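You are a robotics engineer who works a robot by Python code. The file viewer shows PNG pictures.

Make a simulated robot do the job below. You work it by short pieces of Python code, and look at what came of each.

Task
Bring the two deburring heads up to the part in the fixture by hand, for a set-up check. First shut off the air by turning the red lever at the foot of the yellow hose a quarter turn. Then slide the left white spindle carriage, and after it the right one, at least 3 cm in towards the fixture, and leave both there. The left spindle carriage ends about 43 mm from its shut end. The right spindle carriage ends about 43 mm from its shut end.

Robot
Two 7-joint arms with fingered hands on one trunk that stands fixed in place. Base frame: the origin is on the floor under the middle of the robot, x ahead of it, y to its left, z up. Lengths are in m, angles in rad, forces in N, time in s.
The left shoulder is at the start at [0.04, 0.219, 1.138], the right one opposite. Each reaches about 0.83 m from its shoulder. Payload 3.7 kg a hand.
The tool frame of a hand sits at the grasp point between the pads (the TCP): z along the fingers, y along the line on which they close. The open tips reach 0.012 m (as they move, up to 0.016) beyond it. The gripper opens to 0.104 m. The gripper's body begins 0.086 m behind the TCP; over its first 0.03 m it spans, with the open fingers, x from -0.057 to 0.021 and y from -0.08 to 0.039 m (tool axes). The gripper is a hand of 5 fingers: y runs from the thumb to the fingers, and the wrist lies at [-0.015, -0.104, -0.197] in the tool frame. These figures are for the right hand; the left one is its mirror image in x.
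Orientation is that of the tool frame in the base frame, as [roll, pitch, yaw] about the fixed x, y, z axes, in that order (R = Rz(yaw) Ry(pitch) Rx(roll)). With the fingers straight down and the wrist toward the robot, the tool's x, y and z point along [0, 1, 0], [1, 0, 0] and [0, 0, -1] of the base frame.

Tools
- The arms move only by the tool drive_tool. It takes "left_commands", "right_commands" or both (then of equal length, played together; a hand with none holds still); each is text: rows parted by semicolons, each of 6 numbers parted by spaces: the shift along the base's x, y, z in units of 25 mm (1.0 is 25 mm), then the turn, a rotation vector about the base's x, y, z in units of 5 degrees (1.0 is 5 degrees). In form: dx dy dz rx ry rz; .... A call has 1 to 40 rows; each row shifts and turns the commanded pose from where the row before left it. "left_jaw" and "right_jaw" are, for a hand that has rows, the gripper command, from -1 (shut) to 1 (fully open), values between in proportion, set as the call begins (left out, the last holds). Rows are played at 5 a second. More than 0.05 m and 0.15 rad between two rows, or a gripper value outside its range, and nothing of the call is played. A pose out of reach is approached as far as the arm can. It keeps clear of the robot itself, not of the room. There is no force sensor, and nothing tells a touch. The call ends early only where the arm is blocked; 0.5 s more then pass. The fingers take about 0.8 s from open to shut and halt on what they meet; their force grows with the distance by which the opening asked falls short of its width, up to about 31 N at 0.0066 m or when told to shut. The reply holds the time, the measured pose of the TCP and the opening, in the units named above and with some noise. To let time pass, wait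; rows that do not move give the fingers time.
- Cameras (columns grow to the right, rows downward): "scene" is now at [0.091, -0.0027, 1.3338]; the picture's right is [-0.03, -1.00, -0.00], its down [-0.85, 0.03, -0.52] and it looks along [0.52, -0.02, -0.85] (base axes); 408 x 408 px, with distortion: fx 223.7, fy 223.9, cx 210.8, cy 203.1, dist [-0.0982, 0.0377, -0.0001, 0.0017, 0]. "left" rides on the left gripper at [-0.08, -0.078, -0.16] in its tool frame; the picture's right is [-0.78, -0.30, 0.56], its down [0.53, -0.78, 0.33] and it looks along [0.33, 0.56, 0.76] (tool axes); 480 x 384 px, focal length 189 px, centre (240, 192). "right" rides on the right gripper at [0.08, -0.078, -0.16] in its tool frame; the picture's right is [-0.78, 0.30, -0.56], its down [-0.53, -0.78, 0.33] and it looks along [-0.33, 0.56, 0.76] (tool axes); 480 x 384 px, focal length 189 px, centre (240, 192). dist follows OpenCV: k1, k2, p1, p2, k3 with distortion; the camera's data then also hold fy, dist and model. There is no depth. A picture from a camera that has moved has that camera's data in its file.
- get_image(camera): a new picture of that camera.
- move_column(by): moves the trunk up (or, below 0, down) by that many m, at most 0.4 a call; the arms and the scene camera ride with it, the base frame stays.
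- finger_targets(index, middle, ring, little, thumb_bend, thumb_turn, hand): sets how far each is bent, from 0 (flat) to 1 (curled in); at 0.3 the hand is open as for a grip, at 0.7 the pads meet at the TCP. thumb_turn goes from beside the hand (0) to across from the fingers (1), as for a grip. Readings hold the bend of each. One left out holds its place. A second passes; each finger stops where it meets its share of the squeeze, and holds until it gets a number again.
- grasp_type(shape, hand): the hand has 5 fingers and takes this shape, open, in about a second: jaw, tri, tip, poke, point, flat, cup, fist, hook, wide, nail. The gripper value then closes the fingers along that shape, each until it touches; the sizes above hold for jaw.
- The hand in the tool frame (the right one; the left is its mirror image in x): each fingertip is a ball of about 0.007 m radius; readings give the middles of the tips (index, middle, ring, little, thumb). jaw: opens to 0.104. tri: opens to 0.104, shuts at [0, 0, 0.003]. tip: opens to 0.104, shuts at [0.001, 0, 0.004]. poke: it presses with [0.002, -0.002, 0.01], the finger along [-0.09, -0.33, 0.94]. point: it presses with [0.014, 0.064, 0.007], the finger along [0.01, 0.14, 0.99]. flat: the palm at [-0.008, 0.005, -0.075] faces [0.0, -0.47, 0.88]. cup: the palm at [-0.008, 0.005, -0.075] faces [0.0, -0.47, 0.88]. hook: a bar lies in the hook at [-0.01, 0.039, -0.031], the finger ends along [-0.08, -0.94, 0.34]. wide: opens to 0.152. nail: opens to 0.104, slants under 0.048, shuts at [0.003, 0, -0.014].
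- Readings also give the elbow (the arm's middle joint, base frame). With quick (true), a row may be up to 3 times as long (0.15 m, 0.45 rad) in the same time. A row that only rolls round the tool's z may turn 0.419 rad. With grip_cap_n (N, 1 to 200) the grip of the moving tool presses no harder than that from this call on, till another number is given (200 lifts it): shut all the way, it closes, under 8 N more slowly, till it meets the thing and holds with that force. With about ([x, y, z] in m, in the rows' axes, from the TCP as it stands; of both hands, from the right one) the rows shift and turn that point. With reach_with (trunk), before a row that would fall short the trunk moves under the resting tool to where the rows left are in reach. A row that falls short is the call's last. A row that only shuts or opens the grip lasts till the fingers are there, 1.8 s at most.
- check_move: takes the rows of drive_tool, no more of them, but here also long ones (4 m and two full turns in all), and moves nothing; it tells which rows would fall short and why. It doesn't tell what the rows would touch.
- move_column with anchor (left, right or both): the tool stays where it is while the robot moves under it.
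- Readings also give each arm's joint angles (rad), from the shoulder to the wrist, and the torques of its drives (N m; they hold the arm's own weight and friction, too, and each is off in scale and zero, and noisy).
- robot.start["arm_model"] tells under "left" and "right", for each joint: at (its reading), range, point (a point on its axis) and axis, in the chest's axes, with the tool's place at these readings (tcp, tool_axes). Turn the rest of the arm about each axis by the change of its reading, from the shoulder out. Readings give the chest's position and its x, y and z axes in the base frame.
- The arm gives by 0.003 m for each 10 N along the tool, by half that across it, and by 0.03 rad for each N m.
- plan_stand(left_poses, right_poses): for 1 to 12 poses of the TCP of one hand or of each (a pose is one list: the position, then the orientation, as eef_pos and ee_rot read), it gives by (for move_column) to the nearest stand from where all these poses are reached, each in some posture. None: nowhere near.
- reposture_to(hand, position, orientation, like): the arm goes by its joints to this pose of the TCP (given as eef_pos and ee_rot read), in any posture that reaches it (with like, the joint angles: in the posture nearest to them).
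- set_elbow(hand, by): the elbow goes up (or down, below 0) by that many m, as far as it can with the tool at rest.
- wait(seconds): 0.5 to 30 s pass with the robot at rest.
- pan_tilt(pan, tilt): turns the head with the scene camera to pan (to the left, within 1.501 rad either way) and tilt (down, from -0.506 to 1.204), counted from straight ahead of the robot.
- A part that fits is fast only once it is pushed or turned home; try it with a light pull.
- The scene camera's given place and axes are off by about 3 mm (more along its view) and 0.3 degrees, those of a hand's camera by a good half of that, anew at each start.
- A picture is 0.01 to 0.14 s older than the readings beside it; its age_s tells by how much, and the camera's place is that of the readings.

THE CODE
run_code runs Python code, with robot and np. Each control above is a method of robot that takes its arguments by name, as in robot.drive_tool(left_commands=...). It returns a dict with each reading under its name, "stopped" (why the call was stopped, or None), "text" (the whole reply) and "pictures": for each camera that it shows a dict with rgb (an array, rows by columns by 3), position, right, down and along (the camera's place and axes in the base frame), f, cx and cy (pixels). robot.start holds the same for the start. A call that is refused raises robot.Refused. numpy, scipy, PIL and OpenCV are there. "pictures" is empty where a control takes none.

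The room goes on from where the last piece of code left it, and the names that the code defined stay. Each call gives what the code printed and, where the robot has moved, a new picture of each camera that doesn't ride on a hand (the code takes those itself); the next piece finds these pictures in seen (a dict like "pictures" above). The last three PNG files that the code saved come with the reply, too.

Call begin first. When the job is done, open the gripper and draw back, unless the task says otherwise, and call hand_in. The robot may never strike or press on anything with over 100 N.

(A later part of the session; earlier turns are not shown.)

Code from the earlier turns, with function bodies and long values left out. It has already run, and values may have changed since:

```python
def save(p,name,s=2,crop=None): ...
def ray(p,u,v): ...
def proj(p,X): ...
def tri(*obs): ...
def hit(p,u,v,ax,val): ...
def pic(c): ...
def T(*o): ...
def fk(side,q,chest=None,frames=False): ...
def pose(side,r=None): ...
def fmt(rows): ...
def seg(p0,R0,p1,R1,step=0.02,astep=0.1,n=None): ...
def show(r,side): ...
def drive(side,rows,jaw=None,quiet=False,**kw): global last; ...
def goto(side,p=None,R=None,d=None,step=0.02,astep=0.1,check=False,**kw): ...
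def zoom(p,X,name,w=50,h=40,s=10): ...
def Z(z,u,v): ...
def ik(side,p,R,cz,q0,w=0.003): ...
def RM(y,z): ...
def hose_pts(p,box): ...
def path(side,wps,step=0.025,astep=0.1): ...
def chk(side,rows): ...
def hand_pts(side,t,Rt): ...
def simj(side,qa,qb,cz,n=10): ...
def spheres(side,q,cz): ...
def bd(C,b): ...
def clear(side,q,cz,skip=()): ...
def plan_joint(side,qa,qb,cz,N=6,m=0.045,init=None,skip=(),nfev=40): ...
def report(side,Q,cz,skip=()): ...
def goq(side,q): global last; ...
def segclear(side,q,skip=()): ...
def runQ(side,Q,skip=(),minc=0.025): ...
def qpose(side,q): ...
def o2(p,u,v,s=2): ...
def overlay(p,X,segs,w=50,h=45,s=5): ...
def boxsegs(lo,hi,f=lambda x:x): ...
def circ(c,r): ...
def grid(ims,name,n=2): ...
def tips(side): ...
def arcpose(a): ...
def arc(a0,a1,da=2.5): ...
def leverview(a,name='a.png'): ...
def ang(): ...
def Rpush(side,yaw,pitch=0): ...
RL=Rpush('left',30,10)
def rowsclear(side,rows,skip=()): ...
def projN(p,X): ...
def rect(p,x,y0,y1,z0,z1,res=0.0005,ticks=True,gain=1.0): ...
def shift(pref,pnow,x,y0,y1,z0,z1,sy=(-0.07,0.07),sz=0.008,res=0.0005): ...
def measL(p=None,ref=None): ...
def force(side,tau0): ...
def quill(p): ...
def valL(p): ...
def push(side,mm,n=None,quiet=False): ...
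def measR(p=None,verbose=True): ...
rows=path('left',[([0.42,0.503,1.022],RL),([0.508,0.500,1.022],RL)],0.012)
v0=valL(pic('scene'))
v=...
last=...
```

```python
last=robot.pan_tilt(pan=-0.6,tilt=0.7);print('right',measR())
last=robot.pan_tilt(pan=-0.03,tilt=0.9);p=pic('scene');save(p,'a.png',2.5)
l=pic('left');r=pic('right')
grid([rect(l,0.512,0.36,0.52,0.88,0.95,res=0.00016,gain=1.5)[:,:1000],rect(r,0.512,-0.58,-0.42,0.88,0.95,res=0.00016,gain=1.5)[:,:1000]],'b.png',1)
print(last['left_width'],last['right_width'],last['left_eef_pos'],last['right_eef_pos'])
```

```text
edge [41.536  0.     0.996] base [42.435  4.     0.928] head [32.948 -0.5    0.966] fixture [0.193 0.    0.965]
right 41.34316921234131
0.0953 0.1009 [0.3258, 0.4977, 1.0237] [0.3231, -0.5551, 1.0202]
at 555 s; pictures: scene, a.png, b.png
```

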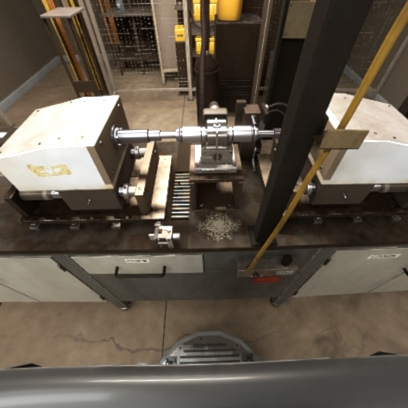

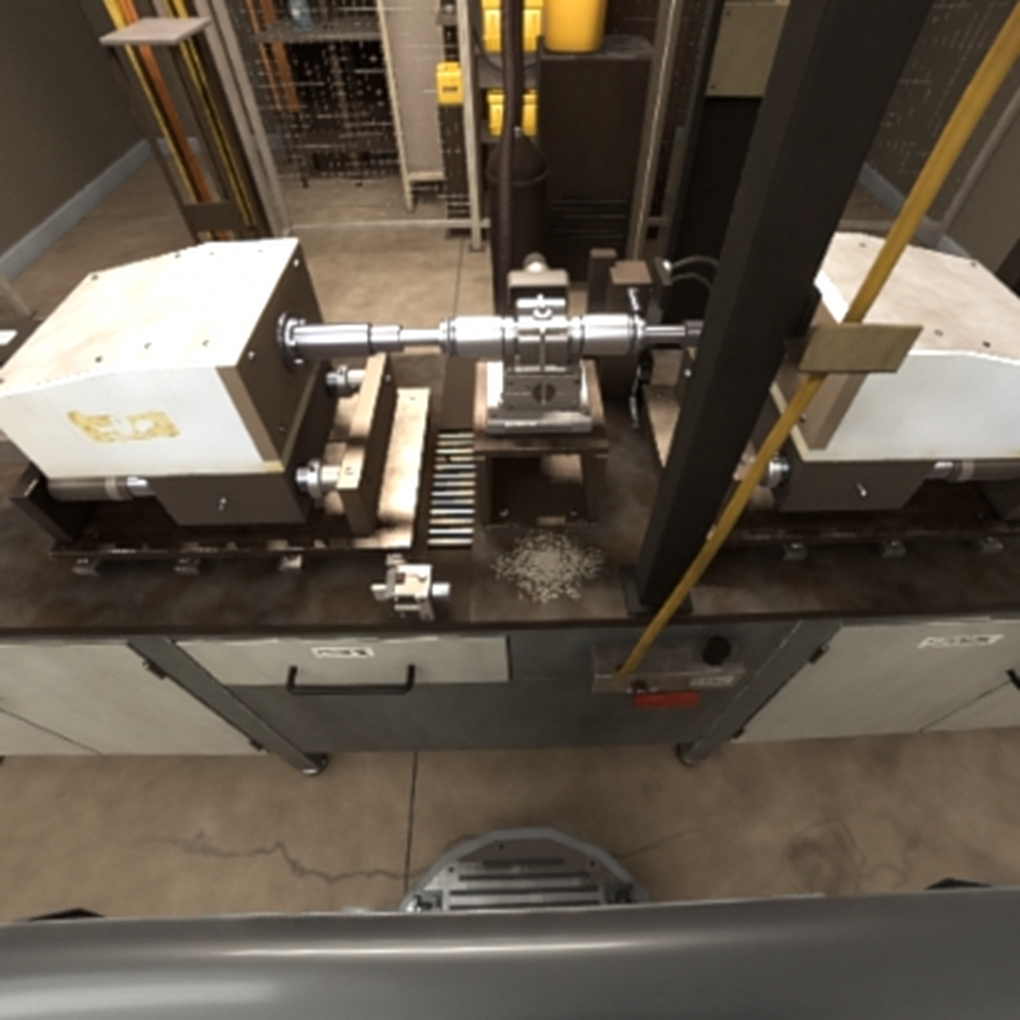

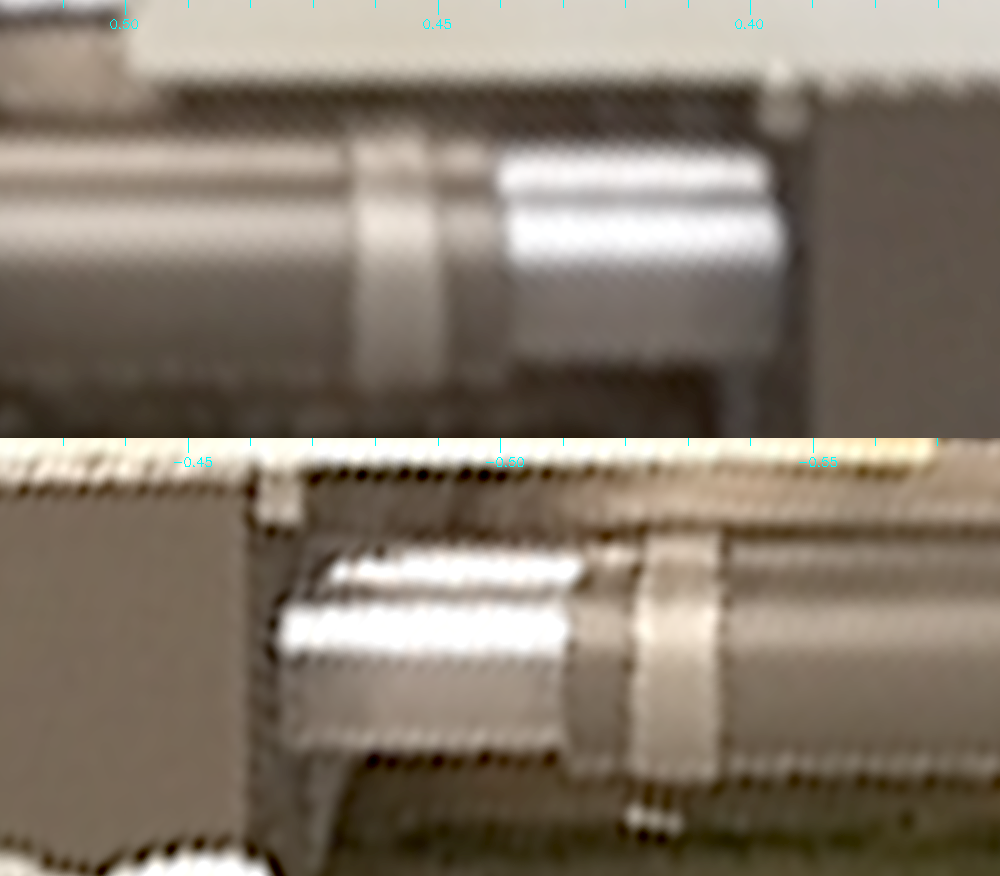

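```python
for i in range(3):
    last=robot.pan_tilt(pan=-0.6,tilt=0.7);vr=measR(verbose=False)
    last=robot.pan_tilt(pan=0.6,tilt=0.7);vl=valL(pic('scene'))
    print(last['time_s'],'left %.1f right %.1f'%(vl,vr))
    if i<2: last=robot.wait(seconds=30)
last=robot.pan_tilt(pan=-0.03,tilt=0.9)
```

```text
560.1 left 39.7 right 41.6
594.0 left 39.8 right 41.6
627.9 left 39.8 right 41.7
at 629 s; pictures: scene
```

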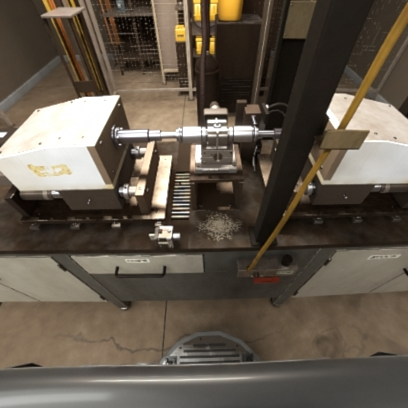

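Request:
hand_in()

```text
Handed in.
```

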